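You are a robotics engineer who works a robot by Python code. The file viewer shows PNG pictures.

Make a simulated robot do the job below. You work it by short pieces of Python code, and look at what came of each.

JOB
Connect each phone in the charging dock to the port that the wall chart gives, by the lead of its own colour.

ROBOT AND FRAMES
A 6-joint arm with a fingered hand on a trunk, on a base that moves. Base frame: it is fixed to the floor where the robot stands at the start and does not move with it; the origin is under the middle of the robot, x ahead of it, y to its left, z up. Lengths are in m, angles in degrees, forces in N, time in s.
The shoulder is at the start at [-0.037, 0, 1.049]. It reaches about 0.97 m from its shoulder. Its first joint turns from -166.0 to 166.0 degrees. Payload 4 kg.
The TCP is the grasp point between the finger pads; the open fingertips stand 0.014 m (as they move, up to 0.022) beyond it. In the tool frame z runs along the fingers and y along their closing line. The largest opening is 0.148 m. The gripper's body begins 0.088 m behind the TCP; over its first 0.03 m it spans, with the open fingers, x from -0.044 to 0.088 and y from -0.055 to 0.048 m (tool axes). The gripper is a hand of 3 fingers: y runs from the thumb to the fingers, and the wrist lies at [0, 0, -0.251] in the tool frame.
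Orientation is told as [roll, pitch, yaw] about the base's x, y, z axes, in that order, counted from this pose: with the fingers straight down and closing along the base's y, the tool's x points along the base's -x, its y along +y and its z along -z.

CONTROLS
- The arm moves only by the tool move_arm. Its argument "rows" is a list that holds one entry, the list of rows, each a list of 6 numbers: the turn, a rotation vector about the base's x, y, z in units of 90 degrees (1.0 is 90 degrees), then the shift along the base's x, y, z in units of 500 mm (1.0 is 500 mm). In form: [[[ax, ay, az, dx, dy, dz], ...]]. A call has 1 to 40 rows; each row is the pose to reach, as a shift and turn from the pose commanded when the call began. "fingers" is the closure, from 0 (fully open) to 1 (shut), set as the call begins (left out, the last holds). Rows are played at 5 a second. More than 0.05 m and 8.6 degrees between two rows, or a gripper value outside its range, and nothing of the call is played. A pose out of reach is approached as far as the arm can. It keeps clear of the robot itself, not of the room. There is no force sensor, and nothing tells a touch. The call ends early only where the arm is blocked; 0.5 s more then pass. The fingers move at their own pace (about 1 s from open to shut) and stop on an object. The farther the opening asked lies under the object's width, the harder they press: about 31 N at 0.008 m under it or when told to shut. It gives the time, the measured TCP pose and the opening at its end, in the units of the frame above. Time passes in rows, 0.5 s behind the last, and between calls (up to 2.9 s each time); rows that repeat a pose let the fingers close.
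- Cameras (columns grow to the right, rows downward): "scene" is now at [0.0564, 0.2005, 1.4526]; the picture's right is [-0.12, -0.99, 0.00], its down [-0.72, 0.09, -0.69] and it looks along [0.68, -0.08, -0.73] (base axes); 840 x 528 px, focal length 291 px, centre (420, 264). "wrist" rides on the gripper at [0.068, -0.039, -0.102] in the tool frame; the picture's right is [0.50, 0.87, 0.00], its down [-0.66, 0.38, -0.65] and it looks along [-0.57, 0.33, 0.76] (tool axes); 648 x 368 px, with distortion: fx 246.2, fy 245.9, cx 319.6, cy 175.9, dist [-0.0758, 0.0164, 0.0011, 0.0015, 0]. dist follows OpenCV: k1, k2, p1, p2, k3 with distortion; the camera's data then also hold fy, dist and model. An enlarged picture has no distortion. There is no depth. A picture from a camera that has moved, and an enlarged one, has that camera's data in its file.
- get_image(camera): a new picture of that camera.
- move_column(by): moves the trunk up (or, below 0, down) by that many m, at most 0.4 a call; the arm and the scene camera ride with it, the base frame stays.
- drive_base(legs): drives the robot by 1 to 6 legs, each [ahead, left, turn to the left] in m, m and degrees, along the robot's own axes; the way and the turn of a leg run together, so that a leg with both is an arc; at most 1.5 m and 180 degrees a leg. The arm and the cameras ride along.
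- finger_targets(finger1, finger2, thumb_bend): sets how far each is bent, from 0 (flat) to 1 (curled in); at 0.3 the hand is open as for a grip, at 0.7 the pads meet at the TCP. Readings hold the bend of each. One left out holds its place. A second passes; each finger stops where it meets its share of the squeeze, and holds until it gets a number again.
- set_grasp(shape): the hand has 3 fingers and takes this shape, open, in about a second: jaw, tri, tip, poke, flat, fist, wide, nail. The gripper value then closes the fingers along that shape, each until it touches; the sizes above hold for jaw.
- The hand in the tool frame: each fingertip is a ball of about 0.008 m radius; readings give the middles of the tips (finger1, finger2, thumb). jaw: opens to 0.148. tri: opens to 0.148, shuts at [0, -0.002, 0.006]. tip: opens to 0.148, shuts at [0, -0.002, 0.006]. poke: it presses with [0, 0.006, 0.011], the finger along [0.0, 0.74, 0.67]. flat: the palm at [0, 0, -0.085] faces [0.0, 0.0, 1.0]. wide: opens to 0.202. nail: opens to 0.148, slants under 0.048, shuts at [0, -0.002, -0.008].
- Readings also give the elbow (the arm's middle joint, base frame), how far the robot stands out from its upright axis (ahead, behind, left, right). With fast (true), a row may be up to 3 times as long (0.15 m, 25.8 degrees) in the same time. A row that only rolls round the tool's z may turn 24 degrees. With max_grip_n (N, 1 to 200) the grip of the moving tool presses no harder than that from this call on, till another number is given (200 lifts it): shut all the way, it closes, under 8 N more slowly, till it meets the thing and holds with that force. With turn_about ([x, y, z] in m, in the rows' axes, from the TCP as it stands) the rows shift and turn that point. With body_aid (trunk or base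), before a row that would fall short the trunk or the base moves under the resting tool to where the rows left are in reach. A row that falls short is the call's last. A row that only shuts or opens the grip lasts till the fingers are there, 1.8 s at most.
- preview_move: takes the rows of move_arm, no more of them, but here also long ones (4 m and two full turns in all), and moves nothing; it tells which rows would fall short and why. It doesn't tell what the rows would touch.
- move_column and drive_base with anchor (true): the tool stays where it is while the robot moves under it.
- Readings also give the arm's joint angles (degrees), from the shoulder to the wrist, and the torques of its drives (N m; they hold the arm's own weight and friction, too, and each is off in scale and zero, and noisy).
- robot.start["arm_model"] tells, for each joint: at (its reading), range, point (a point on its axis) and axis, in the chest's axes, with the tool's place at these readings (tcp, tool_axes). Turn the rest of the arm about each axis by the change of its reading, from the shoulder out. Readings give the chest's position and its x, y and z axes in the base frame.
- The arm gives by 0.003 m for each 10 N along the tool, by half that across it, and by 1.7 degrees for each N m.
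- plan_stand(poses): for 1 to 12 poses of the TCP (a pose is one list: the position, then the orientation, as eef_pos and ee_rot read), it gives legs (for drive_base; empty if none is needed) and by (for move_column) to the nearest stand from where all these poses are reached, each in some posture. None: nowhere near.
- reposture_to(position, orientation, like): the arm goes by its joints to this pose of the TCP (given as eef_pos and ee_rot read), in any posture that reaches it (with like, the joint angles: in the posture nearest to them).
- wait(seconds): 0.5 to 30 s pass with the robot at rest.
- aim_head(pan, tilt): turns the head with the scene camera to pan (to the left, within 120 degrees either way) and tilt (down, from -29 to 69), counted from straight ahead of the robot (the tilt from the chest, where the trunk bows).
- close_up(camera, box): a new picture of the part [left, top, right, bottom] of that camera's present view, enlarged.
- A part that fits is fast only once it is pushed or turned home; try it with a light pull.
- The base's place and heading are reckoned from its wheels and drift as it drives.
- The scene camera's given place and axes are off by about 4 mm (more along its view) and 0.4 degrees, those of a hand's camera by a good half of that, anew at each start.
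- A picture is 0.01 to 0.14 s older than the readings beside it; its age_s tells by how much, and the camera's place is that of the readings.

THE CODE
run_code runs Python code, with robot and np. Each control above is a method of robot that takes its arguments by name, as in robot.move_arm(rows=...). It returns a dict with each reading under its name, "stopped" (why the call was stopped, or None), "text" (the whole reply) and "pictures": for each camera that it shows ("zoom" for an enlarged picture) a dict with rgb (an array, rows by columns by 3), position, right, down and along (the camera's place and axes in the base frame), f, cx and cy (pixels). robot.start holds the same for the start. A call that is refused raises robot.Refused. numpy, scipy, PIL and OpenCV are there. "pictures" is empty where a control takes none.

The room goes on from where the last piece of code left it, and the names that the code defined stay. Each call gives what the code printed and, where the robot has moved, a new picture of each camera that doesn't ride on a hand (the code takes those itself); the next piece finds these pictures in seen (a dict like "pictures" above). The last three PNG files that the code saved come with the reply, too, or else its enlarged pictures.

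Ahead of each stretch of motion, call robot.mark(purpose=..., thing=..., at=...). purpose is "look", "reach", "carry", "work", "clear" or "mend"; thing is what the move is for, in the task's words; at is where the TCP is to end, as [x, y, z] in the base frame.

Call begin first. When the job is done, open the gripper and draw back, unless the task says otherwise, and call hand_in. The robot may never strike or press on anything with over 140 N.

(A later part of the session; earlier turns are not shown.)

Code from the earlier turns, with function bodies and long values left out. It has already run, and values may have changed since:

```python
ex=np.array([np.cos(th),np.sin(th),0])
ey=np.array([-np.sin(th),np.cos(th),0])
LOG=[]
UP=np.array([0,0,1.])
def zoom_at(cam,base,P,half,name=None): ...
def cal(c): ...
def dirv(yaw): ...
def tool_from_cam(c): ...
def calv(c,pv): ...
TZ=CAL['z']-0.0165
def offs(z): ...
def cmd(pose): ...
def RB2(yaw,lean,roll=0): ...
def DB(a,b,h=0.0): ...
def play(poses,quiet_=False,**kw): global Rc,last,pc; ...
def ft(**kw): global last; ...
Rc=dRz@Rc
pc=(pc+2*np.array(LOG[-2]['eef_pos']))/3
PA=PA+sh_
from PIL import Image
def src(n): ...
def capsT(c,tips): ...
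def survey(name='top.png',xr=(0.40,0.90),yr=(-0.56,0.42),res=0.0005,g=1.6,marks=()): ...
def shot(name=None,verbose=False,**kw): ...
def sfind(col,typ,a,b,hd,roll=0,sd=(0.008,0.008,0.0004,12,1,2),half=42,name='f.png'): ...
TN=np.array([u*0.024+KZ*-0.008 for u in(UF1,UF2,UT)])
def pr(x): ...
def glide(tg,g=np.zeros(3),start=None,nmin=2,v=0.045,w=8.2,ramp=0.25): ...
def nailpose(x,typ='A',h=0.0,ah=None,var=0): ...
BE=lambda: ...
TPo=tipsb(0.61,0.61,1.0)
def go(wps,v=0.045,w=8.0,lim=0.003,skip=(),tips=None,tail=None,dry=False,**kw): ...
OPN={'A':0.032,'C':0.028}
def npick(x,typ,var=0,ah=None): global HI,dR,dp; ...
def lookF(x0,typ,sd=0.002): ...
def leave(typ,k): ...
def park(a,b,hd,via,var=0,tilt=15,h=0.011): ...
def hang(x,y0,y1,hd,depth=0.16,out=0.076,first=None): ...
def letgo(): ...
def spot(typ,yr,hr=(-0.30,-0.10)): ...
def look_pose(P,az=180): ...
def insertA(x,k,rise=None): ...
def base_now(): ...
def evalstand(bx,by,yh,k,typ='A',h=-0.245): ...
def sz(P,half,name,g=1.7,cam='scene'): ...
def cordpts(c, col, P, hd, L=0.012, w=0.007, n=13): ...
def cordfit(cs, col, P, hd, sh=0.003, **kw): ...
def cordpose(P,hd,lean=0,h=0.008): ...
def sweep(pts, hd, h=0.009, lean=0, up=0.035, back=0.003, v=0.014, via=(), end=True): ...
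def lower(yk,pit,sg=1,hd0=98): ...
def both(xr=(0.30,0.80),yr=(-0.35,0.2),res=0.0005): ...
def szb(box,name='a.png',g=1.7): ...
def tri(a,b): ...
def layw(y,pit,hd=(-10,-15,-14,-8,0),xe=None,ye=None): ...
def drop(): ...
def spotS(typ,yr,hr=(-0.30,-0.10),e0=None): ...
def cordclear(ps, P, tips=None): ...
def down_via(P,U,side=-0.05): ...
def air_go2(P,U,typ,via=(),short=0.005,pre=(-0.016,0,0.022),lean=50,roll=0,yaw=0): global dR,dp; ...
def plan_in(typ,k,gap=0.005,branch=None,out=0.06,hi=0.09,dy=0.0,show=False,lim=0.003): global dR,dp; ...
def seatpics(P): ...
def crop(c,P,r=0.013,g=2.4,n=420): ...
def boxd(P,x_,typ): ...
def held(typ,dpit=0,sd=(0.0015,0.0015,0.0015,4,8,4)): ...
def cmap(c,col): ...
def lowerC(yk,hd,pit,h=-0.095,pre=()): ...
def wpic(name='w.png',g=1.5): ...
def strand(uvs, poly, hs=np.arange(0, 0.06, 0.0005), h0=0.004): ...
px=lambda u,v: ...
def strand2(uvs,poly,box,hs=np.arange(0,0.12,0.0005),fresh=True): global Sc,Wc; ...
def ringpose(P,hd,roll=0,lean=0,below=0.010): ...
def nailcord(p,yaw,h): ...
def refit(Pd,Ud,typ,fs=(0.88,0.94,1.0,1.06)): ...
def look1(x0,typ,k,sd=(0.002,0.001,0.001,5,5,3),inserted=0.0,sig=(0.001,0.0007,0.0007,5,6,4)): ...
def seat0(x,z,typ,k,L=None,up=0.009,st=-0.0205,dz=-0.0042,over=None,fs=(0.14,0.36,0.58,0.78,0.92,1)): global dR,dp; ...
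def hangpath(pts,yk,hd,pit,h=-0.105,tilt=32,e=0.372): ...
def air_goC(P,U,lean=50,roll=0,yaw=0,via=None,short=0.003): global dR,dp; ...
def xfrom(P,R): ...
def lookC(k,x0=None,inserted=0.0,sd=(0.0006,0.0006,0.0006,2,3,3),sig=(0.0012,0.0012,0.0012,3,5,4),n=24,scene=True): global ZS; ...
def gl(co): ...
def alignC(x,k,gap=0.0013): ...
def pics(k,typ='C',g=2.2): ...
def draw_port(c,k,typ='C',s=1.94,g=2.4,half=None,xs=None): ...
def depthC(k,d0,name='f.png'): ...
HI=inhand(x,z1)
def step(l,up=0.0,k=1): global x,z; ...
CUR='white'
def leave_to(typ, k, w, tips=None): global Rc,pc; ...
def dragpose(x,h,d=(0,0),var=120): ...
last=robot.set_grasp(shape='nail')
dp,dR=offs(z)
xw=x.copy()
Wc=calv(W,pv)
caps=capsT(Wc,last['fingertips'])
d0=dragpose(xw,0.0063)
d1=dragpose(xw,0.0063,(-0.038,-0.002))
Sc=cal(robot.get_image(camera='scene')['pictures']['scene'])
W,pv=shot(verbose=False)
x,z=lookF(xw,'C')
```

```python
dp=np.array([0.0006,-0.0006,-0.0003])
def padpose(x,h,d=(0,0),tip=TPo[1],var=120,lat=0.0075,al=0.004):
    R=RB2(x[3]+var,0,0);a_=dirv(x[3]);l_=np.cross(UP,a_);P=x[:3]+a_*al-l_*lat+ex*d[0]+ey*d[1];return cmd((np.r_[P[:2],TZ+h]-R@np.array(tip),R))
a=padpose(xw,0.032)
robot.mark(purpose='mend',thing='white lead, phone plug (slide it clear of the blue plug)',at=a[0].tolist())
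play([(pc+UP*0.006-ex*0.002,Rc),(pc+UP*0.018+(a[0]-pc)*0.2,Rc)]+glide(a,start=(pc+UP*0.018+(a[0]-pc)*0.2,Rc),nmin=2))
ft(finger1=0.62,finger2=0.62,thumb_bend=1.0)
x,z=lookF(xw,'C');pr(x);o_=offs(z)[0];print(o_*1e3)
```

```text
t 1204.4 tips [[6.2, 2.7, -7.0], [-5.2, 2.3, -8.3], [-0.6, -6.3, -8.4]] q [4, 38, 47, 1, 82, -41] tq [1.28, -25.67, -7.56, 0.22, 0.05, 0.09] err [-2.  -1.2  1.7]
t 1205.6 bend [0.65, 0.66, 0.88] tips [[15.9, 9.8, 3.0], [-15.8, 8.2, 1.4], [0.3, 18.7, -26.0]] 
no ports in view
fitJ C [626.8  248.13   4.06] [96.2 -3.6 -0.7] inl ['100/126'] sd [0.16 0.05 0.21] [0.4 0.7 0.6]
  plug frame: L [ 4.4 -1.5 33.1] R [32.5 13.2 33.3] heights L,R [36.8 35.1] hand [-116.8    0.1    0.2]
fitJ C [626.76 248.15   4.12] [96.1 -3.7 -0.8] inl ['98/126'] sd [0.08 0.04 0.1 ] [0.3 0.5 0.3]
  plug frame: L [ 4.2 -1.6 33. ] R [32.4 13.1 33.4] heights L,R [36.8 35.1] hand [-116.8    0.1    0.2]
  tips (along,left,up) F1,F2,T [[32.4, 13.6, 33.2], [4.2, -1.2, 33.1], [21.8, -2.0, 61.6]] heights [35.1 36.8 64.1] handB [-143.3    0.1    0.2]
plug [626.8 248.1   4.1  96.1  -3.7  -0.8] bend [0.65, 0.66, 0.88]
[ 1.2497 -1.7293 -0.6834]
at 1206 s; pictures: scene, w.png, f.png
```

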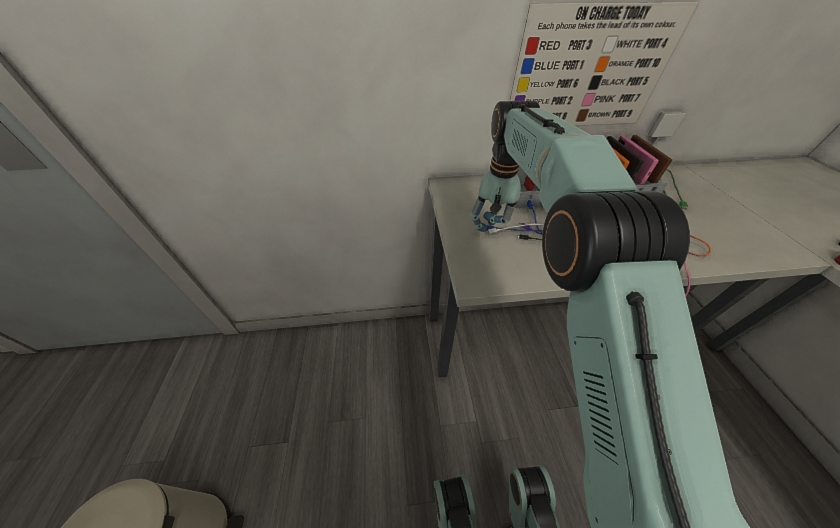

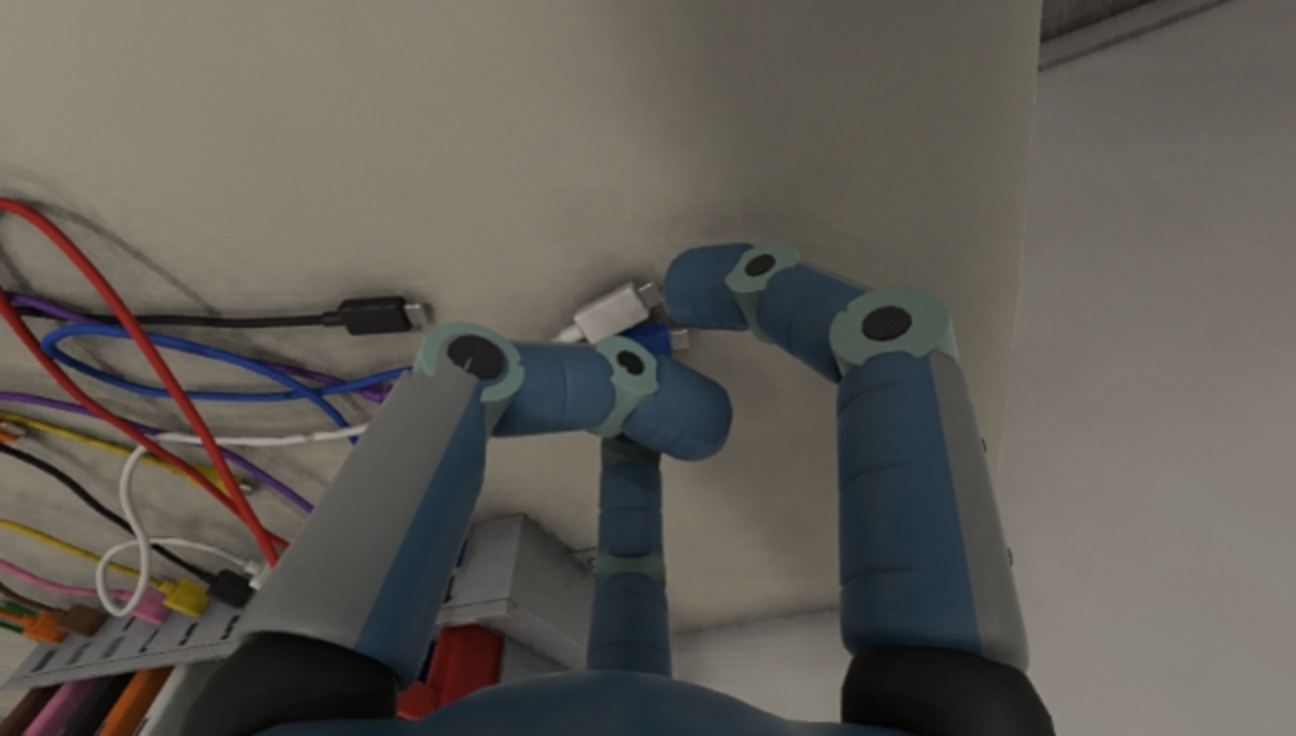

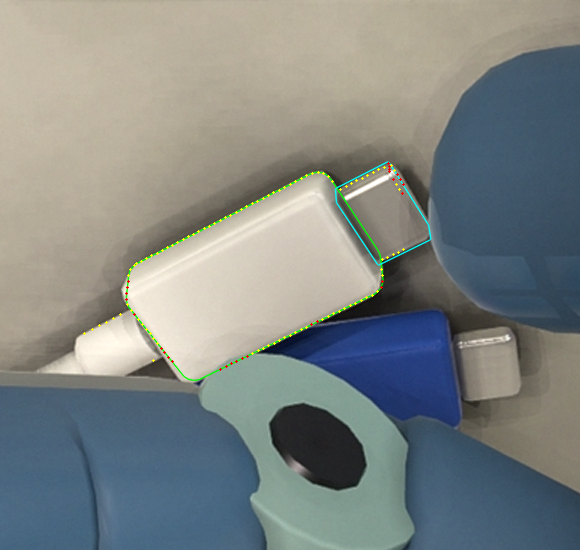

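```python
xw=x.copy();dp=(dp+o_)/2
play([padpose(xw,0.026),padpose(xw,0.019)])
tp_=np.array(last['fingertips'])[1];tp_=(tp_+TPo[1])/2 if np.linalg.norm(tp_-TPo[1])<0.002 else None
print(tp_)
if tp_ is not None:
    d1=padpose(xw,0.0115,(-0.038,-0.003),tip=tp_);robot.mark(purpose='work',thing='white lead, phone plug (slide it clear of the blue plug)',at=d1[0].tolist())
    play([padpose(xw,0.015,tip=tp_),padpose(xw,0.012,tip=tp_)]+[padpose(xw,0.0115,(-0.038*t,-0.003*t),tip=tp_) for t in(0.04,0.15,0.35)])
    W,pv=shot(verbose=False);Image.fromarray(W['rgb']).resize((1296,736),Image.BICUBIC).save('w.png')
    Sc=cal(robot.get_image(camera='scene')['pictures']['scene']);z=zoom_at('scene',Sc,DB(0.62,0.25,0.01),30);Image.fromarray(z['rgb']).save('a.png')
```

```text
t 1206.3 tips [[20.5, 11.7, 6.5], [-20.6, 11.0, 5.7], [0.7, 28.0, -38.7]] q [4, 38, 49, 1, 80, -40] tq [1.08, -26.29, -7.6, 0.15, -0.01, 0.19] err [-1.  -1.   0.4]
[-0.0209  0.0116  0.0057]
t 1207.7 tips [[20.5, 11.7, 6.5], [-21.3, 13.8, 5.1], [0.7, 28.0, -38.7]] q [4, 34, 56, 1, 75, -40] tq [0.75, -17.39, -2.51, 0.17, 0.75, 0.18] err [-0.4  1.6  5.5]
no ports in view
at 1208 s; pictures: scene, w.png, a.png
```

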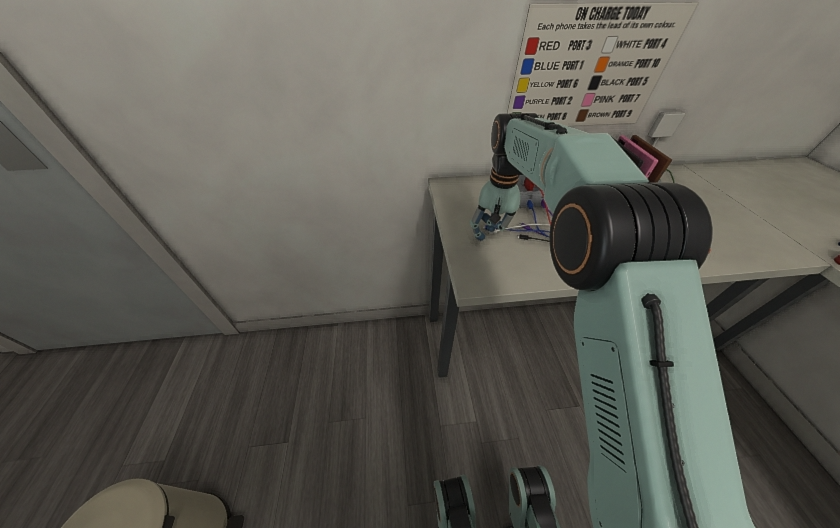

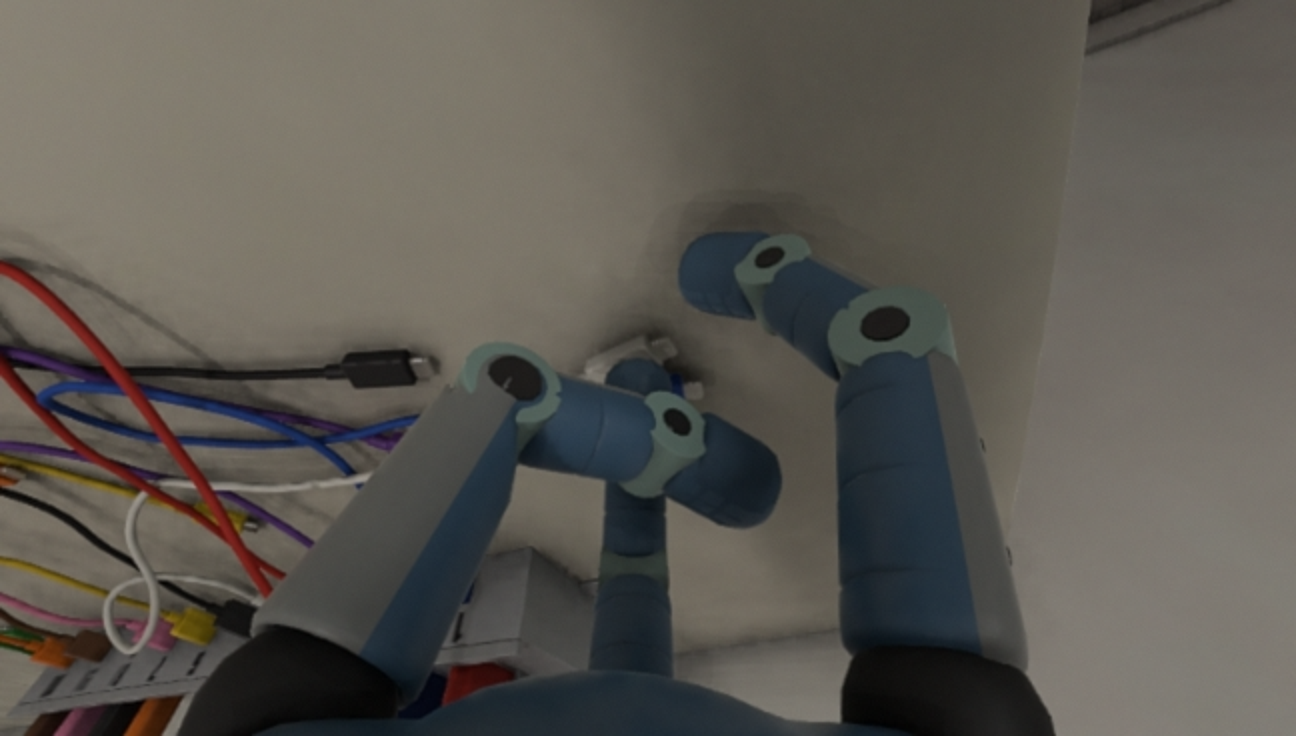

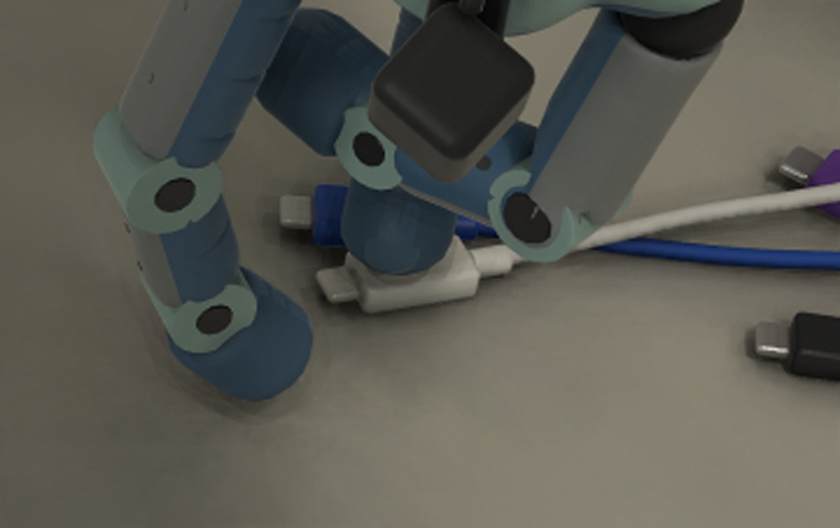

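```python
x1=sfind('white','C',0.621,0.248,97)
Wc=calv(W,pv);tp,tR=tool_from_cam(Wc);print(np.round([BE()@(tp+tR@np.array(t)-[0,0,TZ])*1e3 for t in last['fingertips']],1))
im=survey('top2.png',xr=(0.56,0.70),yr=(0.14,0.32),res=0.0002)
```

```text
fitJ C [625.21 248.95   3.24] [96.6 -0.1  0.6] inl ['73/120'] sd [0.59 0.09 0.48] [0.9 0.7 1.4]
  plug frame: L [299.5 445.9 384.7] R [279.6 445.3 421.5] heights L,R [392.  428.8] hand [ 30.6  77.9 -59.3]
fit C [0.4483 0.5018 0.8024] [122.4  -0.6   1.1] inl 75/122 sc 30 sd [0.38 0.09 0.3 ] [0.9 0.7 1.5] | others [(30, 1), (29, 1)]
white C [625.2 249.    3.2  95.9  -0.6   1.1]
[[597.5 285.3  16.2]
 [623.8 252.8  18.3]
 [621.6 279.3  61.9]]
at 1208 s; pictures: f.png, top2.png
```

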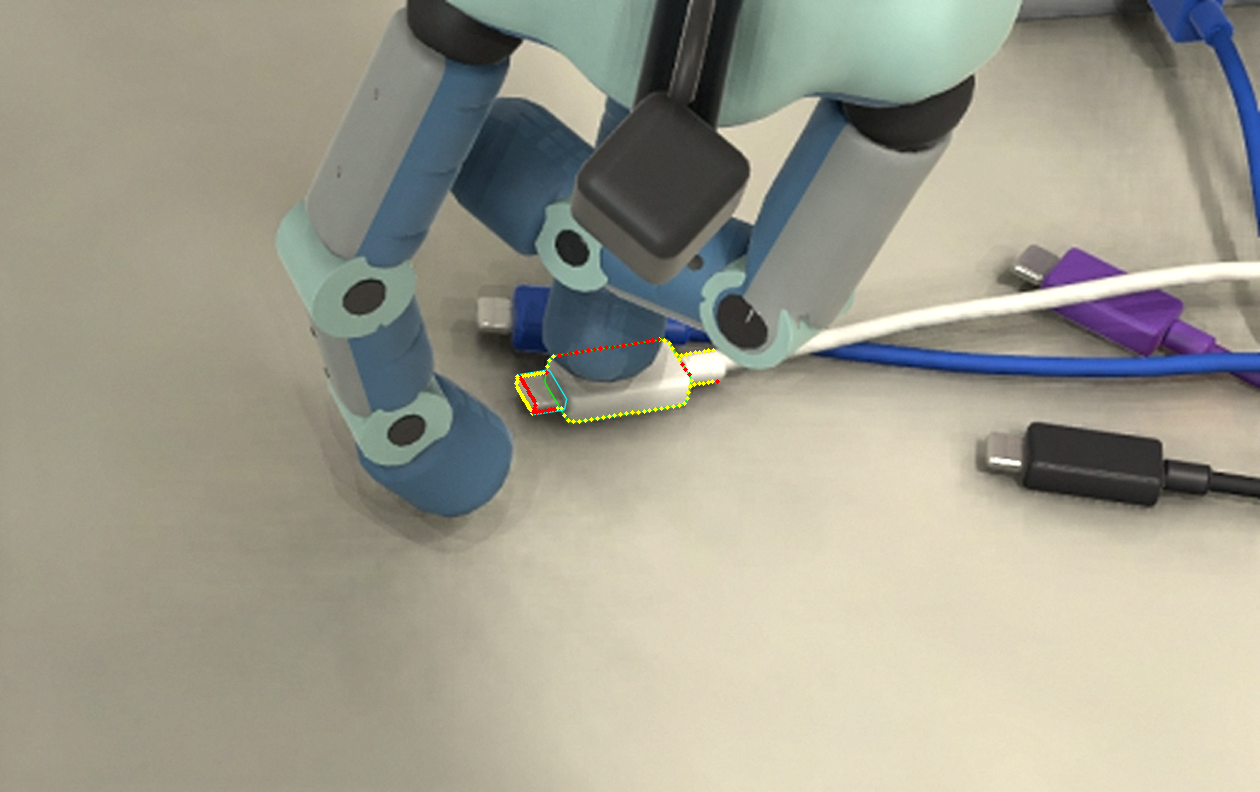

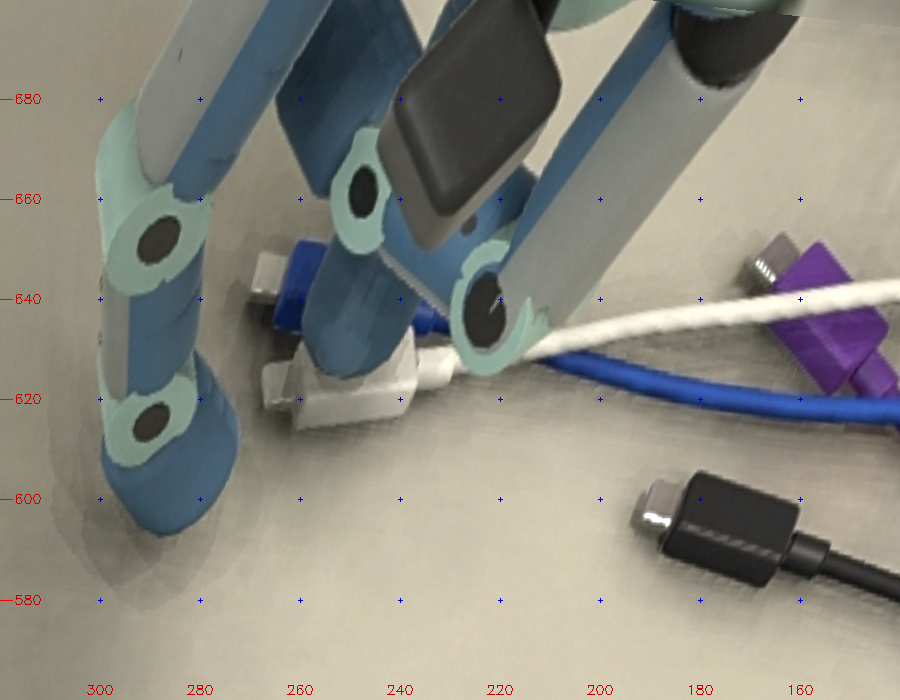

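```python
Rk=RB2(xw[3]+120,0,0)
def tp2(a,b,h): return cmd((DB(a,b,h)-Rk@tp_,Rk))
pts=[(0.621,0.251,0.019),(0.623,0.257,0.024),(0.630,0.275,0.023),(0.633,0.283,0.015),(0.633,0.281,0.0110),(0.6328,0.275,0.0108),(0.6325,0.270,0.0108),(0.630,0.266,0.0108),(0.625,0.262,0.0108)]
ps=[tp2(*p) for p in pts]
robot.mark(purpose='mend',thing='white lead, phone plug (push it clear of the blue plug)',at=ps[-1][0].tolist())
play(ps)
W,pv=shot(verbose=False);Image.fromarray(W['rgb']).resize((1296,736),Image.BICUBIC).save('w.png')
im=survey('top2.png',xr=(0.56,0.70),yr=(0.14,0.32),res=0.0002)
```

```text
t 1209.9 tips [[20.5, 11.7, 6.5], [-19.6, 13.0, 6.6], [0.7, 28.0, -38.7]] q [3, 36, 54, 1, 76, -39] tq [1.2, -24.8, -7.94, 0.01, 0.1, 0.09] err [-0.9 -0.2  0. ]
no ports in view
at 1210 s; pictures: scene, w.png, top2.png
```

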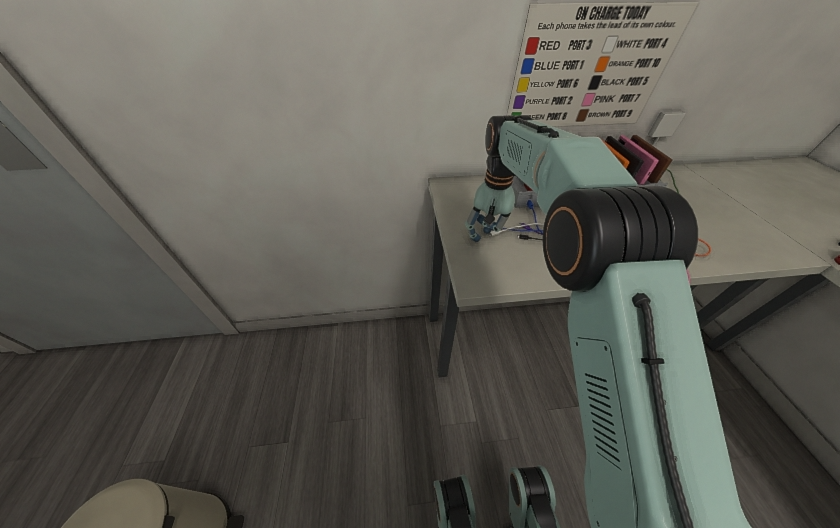

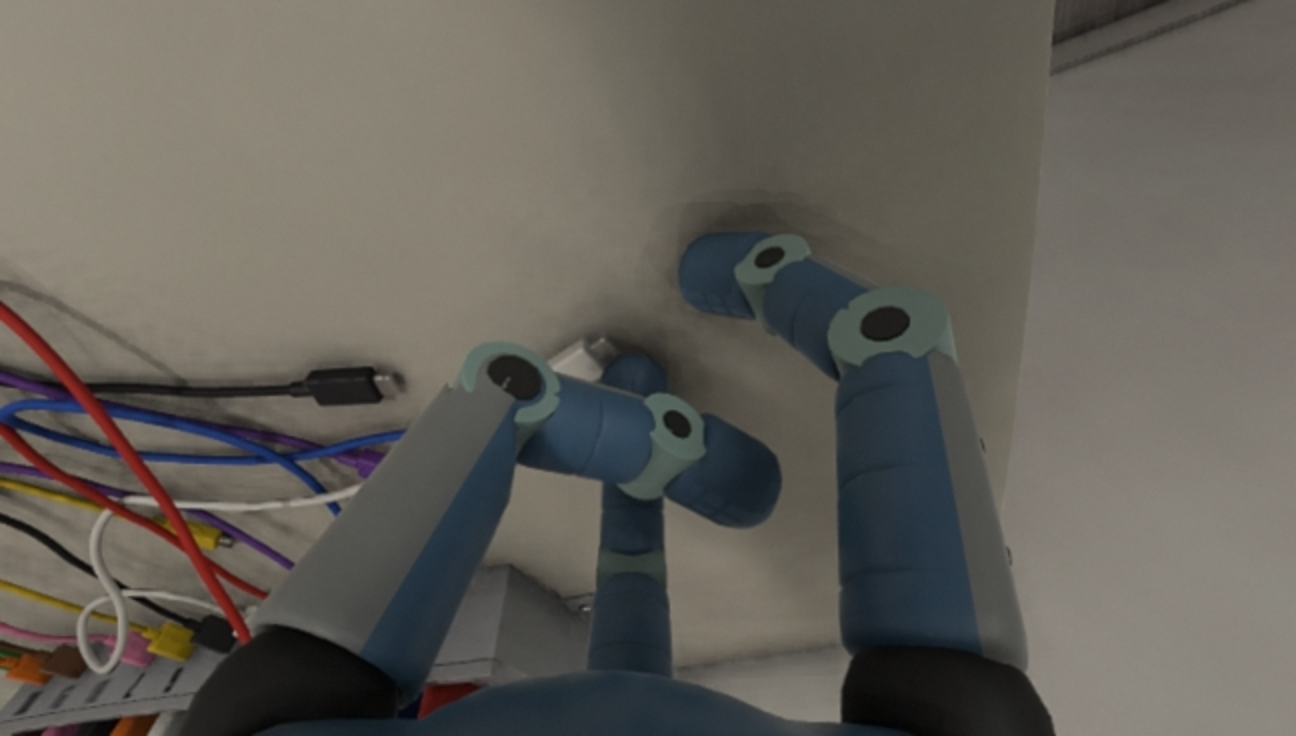

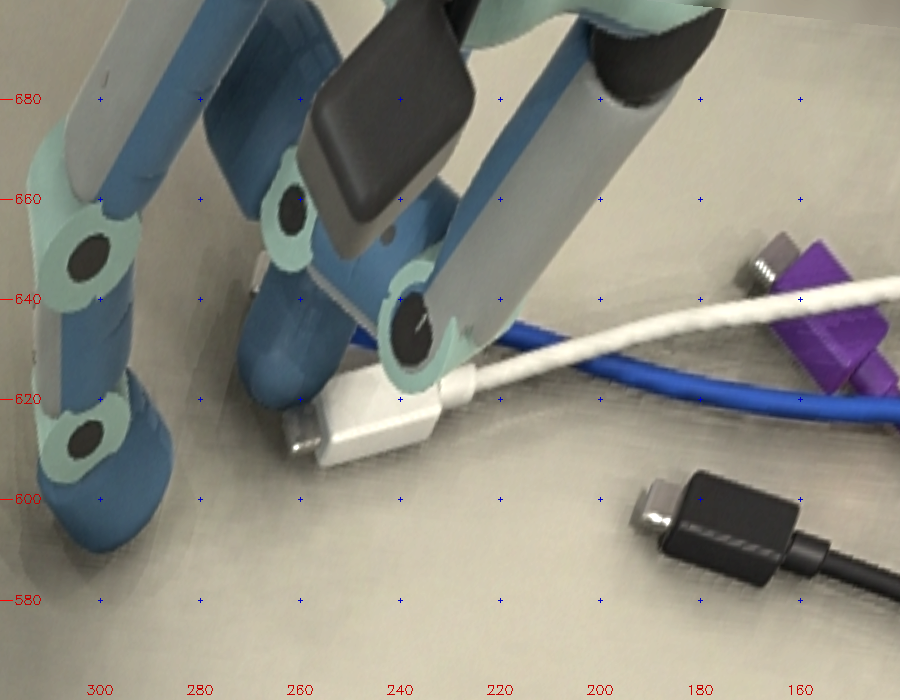

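```python
pts=[(0.626,0.257,0.0108),(0.624,0.250,0.0108),(0.617,0.244,0.0108),(0.608,0.240,0.0108),(0.601,0.237,0.0108),(0.598,0.236,0.0108),(0.601,0.237,0.014),(0.603,0.237,0.026),(0.603,0.234,0.04)]
ps=[tp2(*p) for p in pts]
play(ps)
W,pv=shot(verbose=False);Image.fromarray(W['rgb']).resize((1296,736),Image.BICUBIC).save('w.png')
im=survey('top2.png',xr=(0.54,0.70),yr=(0.14,0.32),res=0.0002)
```

```text
t 1212.2 tips [[20.5, 11.7, 6.5], [-19.6, 13.0, 6.6], [0.7, 28.0, -38.7]] q [6, 31, 58, 1, 77, -42] tq [1.29, -23.89, -7.99, 0.09, 0.13, 0.13] err [-0.3  0.1  1.5]
no ports in view
at 1212 s; pictures: scene, w.png, top2.png
```

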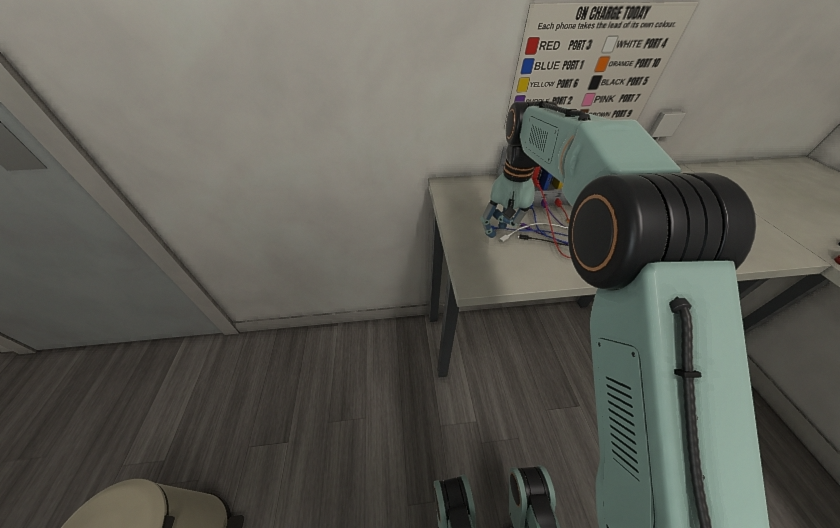

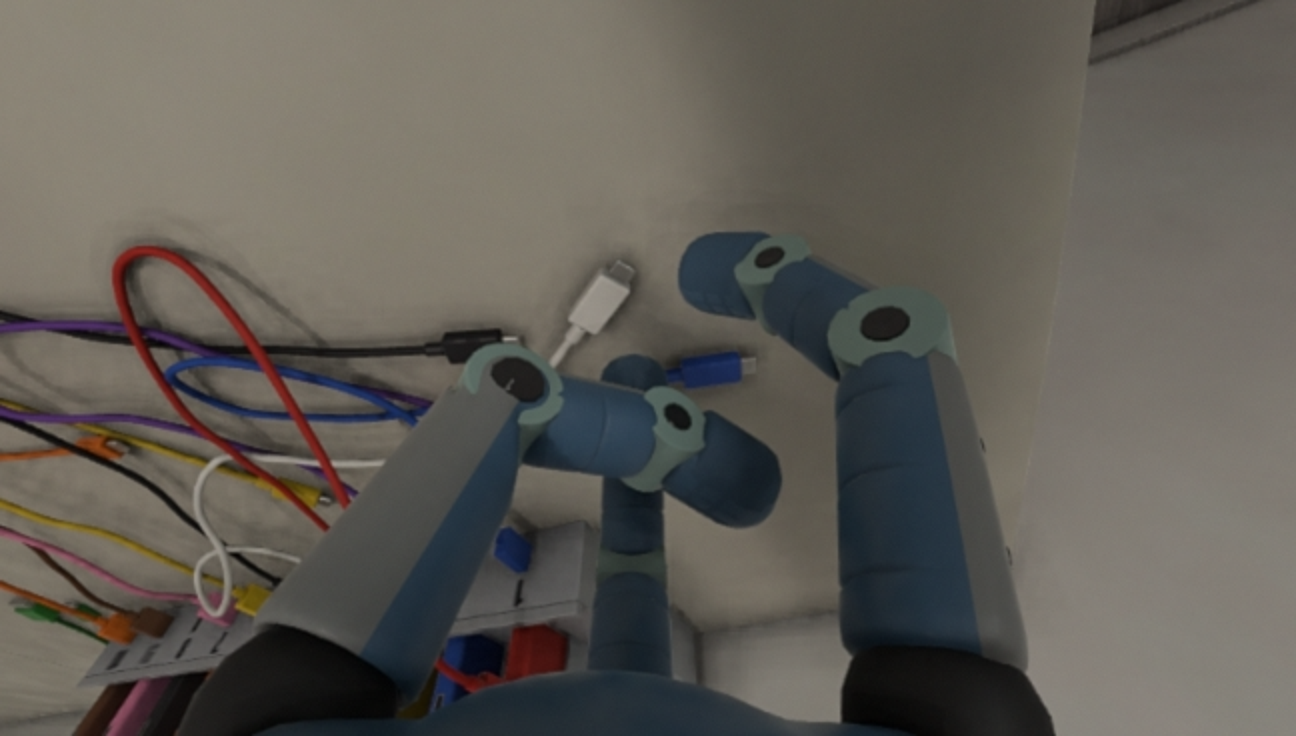

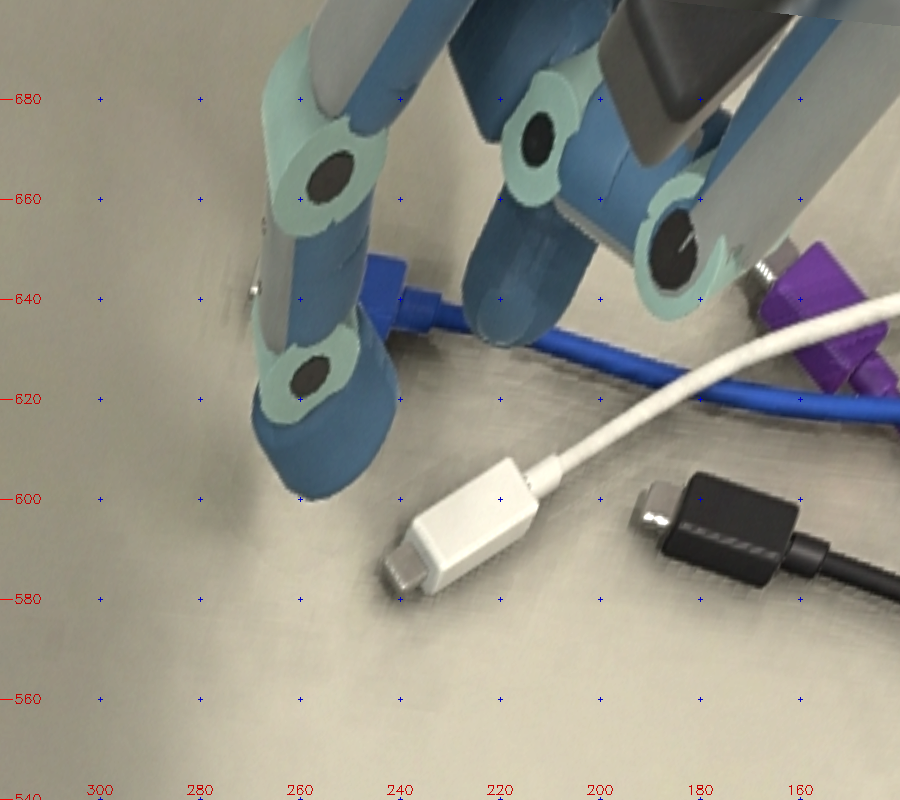

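```python
xw=sfind('white','C',0.594,0.225,124)
def nhover2(x,typ,var=120,via=(),**kw):
    global dp,dR
    dp,dR=np.array([0,0,0.0003]),np.eye(3);tg=cmd(nailpose(x,typ,h=0.017,var=var));up_=cmd(nailpose(x,typ,h=0.04,var=var))
    robot.mark(purpose='reach',thing='%s lead, %s plug'%(CUR,'dock' if typ=='A' else 'phone'),at=tg[0].tolist())
    go(list(via)+[up_,tg],tips=TN,fingers=1-OPN[typ]/0.148,**kw)
    x,z=lookF(x,typ);pr(x);dp,dR=offs(z);return x,z
robot.mark(purpose='reach',thing='white lead, phone plug',at=nailpose(xw,'C',h=0.017,var=120)[0].tolist())
last=robot.set_grasp(shape='nail')
x,z=nhover2(xw,'C',max_grip_n=20);print(dp*1e3,last['opening'])
```

```text
fitJ C [594.09 227.68   3.11] [122.3  -0.8   2.3] inl ['79/112'] sd [0.61 0.15 0.48] [0.7 1.  1.6]
  plug frame: L [456.7 243.9 387.1] R [439.1 254.3 421.6] heights L,R [393.5 428.6] hand [ 30.7  77.8 -59.3]
fit C [0.4313 0.4681 0.8023] [145.3  -6.3   4.7] inl 86/116 sc 44 sd [0.38 0.09 0.3 ] [0.5 0.7 1.6] | others [(43, 5), (43, 5)]
white C [594.9 226.4   3.1 118.8  -6.3   4.7]
rows 6 way [[7, 31, 58, 2, 77, -43], [7, 33, 55, 2, 79, -66], [7, 34, 57, 2, 75, -66]] J2min 31 J3 55 58 |J5|min 75
clearance all > 12 mm
t 1214.8 tips [[23.1, 13.0, -8.4], [-24.0, 12.9, -8.1], [0.5, -39.0, -0.4]] q [7, 34, 57, 2, 75, -66] tq [1.58, -25.38, -7.3, 0.06, 0.01, 0.15] err [1.1 0.2 0.7]
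no ports in view
fitJ C [596.27 224.06   3.39] [121.   -3.4   0.6] inl ['133/182'] sd [0.12 0.05 0.17] [0.3 0.5 0.5]
  plug frame: L [ -5.3 -23.2  22.5] R [36.2 -1.2 25. ] heights L,R [25.9 26.1] hand [-94.5   0.    0.1]
fitJ C [596.31 224.05   3.35] [121.   -3.5   0.8] inl ['133/181'] sd [0.07 0.03 0.09] [0.2 0.4 0.3]
  plug frame: L [ -5.3 -23.2  22.6] R [36.2 -1.1 25. ] heights L,R [25.9 26.1] hand [-94.5   0.    0.1]
  tips (along,left,up) F1,F2,T [[36.2, -1.4, 25.0], [-5.3, -23.5, 22.3], [-7.6, 33.9, 14.4]] heights [26.1 25.9 18.2] handB [-121.     0.     0.1]
plug [596.3 224.    3.3 121.   -3.5   0.8] bend [0.64, 0.64, 0.46]
[-0.3141 -0.3495 -0.4914] 0.0499
at 1215 s; pictures: scene, w.png, f.png
```

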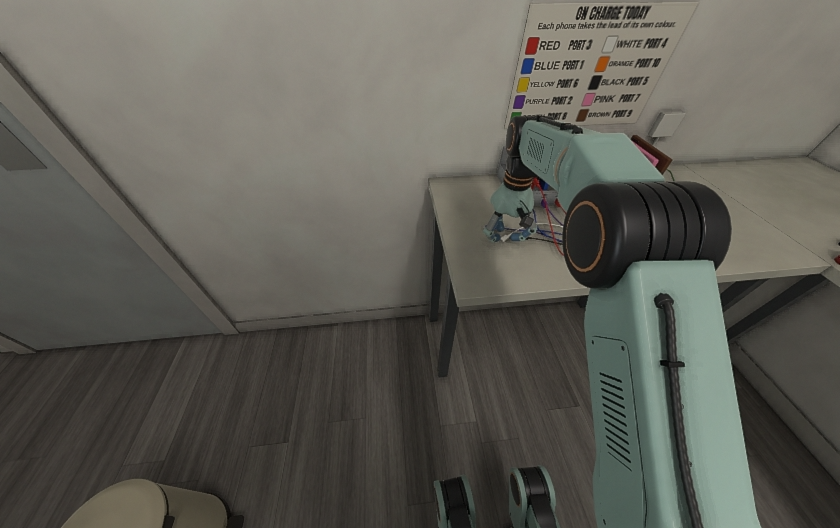

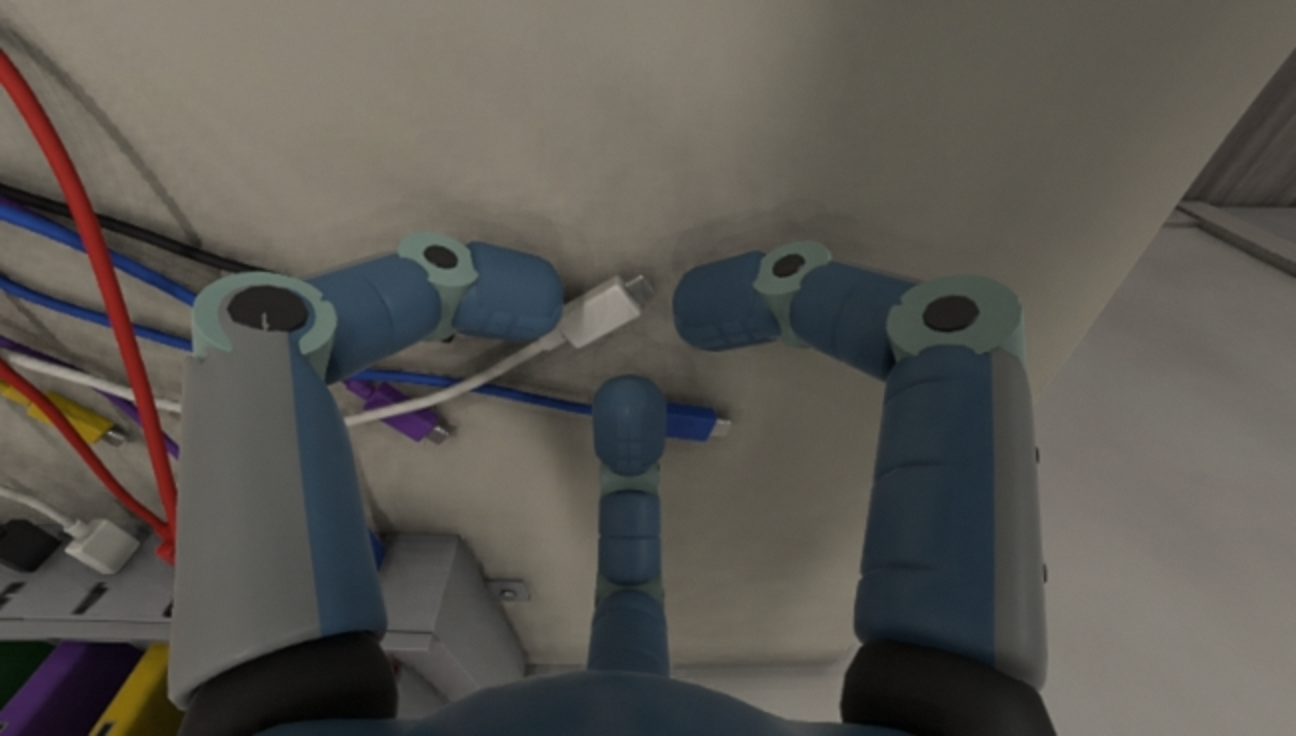

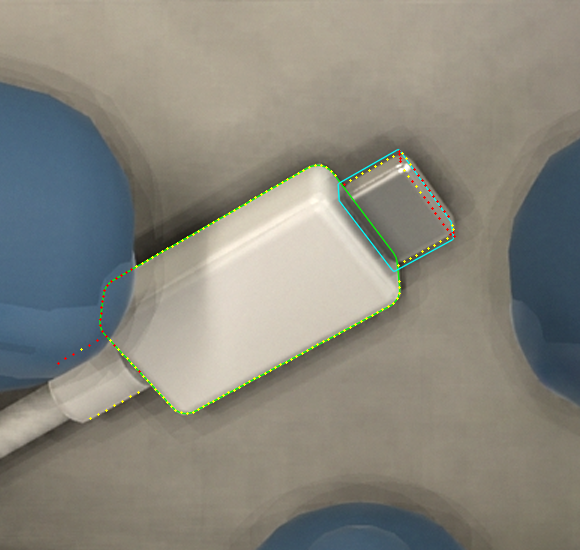

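```python
x,z=npick(x,'C',var=120);pit=x[4]
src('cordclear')
```

```text
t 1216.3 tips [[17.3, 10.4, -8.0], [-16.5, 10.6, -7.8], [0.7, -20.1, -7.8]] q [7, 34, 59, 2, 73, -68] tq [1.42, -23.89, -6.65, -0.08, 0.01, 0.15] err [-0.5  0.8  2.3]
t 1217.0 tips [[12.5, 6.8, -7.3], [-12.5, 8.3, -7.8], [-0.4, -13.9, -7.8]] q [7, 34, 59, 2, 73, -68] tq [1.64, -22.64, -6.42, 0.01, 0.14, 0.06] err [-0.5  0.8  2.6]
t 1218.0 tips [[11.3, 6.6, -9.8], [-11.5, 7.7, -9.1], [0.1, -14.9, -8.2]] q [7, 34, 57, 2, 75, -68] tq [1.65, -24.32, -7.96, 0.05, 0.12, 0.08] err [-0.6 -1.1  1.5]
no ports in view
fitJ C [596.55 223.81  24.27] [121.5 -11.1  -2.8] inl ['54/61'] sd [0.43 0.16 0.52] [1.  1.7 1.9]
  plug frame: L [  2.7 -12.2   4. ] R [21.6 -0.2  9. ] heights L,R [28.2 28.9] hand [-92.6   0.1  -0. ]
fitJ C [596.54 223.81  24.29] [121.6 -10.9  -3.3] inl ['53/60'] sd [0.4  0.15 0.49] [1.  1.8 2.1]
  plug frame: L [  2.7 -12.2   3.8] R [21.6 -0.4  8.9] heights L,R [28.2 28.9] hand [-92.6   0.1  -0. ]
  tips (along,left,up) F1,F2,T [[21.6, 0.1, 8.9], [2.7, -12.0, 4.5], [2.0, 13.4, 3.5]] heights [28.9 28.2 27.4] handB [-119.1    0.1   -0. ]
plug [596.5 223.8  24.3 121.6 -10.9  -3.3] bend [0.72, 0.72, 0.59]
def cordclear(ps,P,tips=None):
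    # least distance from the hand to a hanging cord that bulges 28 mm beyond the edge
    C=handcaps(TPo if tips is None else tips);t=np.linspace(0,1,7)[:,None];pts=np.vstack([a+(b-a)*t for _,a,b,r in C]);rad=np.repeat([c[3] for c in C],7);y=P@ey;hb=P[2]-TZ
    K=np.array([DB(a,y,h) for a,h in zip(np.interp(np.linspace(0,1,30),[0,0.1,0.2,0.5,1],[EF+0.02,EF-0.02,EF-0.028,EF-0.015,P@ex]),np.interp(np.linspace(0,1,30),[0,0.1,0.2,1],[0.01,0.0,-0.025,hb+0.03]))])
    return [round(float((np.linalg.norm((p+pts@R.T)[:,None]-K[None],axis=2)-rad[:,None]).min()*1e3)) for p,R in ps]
at 1218 s; pictures: scene, w.png, f.png
```

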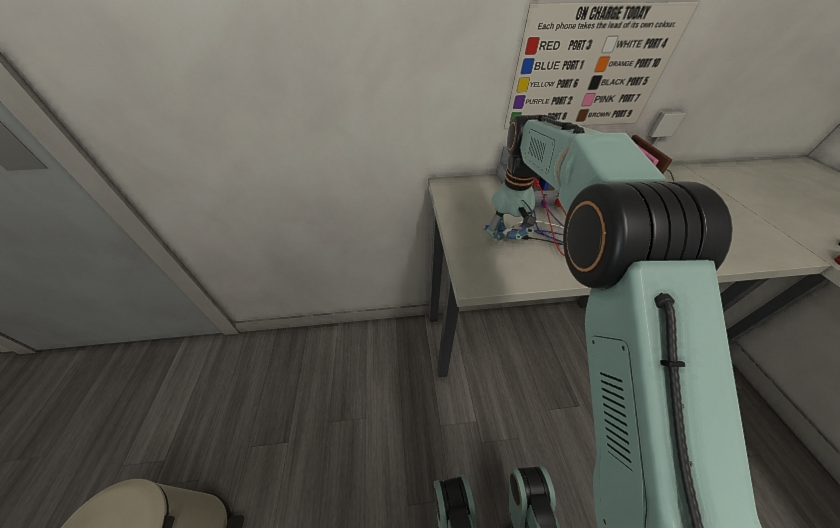

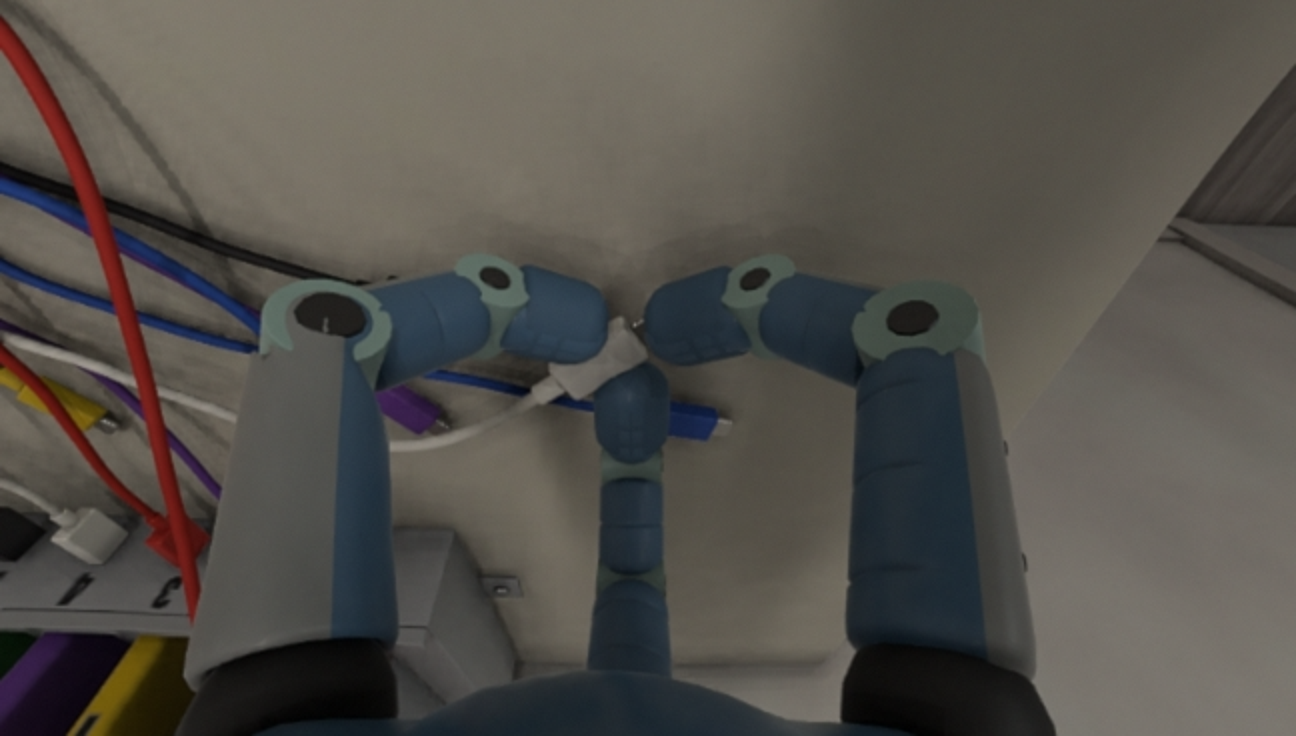

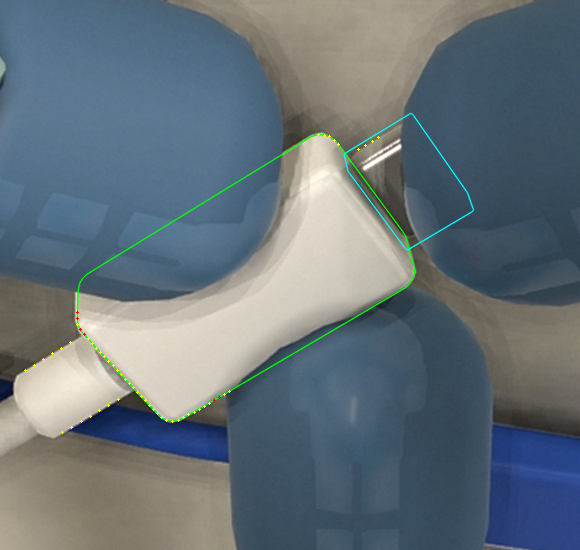

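```python
pit=-10.0;yk=0.045
ps=hangpath([(0.53,0.205,135,0.026,4),(0.45,0.145,148,0.03,6),(0.39,0.08,157,0.034,6)],yk,160,pit)
for i,(p_,R_) in enumerate(ps): 
    c=p_+R_@HI[0];print(i,np.round(BE()@(c-[0,0,TZ])*1e3),round(np.linalg.norm(c-PA[3])*1e3))
```

```text
rows 19 way [[8, 34, 57, 2, 76, -68], [11, 27, 70, 3, 75, -85], [19, 18, 86, 3, 71, -107], [29, 13, 94, 3, 67, -125], [35, 16, 132, -46, -15, -82]] J2min 7 J3 57 132 |J5|min 0
clearance all > 12 mm
0 [589. 222.  24.] 269
1 [567. 217.  25.] 278
2 [538. 208.  26.] 288
3 [511. 193.  27.] 296
4 [486. 175.  28.] 303
5 [462. 155.  29.] 311
6 [440. 134.  30.] 320
7 [418. 112.  31.] 331
8 [398.  89.  33.] 343
9 [379.  63.  36.] 355
10 [361.  37.  40.] 368
11 [357.  35.  34.] 371
12 [357.  36.   3.] 372
13 [357.  38. -28.] 374
14 [359.  40. -52.] 376
15 [363.  42. -74.] 377
16 [368.  43. -91.] 377
17 [ 371.   44. -102.] 377
18 [ 372.   44. -105.] 377
at 1218 s; pictures: scene
```

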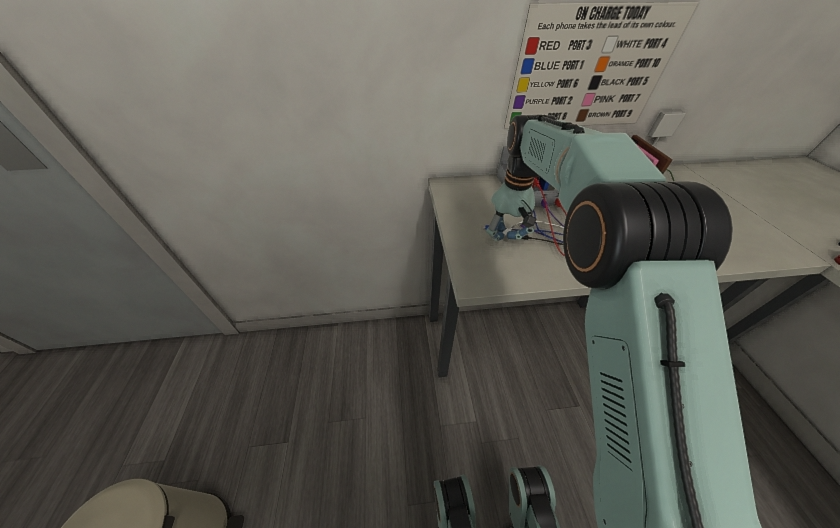

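```python
robot.mark(purpose='carry',thing='white lead, phone plug (hang it over the edge to grip it by its faces)',at=ps[-1][0].tolist())
play(ps[:10])
W,pv=shot(verbose=False);Image.fromarray(W['rgb']).resize((1296,736),Image.BICUBIC).save('w.png')
im=survey('top.png',xr=(0.36,0.76),yr=(-0.2,0.32),res=0.0004)
```

```text
t 1220.5 tips [[11.9, 5.7, -8.6], [-11.5, 7.7, -9.1], [0.1, -14.9, -8.2]] q [31, 12, 96, 3, 66, -125] tq [2.18, -17.17, -7.33, -0.11, 0.15, 0.14] err [0.6 0.8 1.3]
no ports in view
at 1221 s; pictures: scene, w.png, top.png
```

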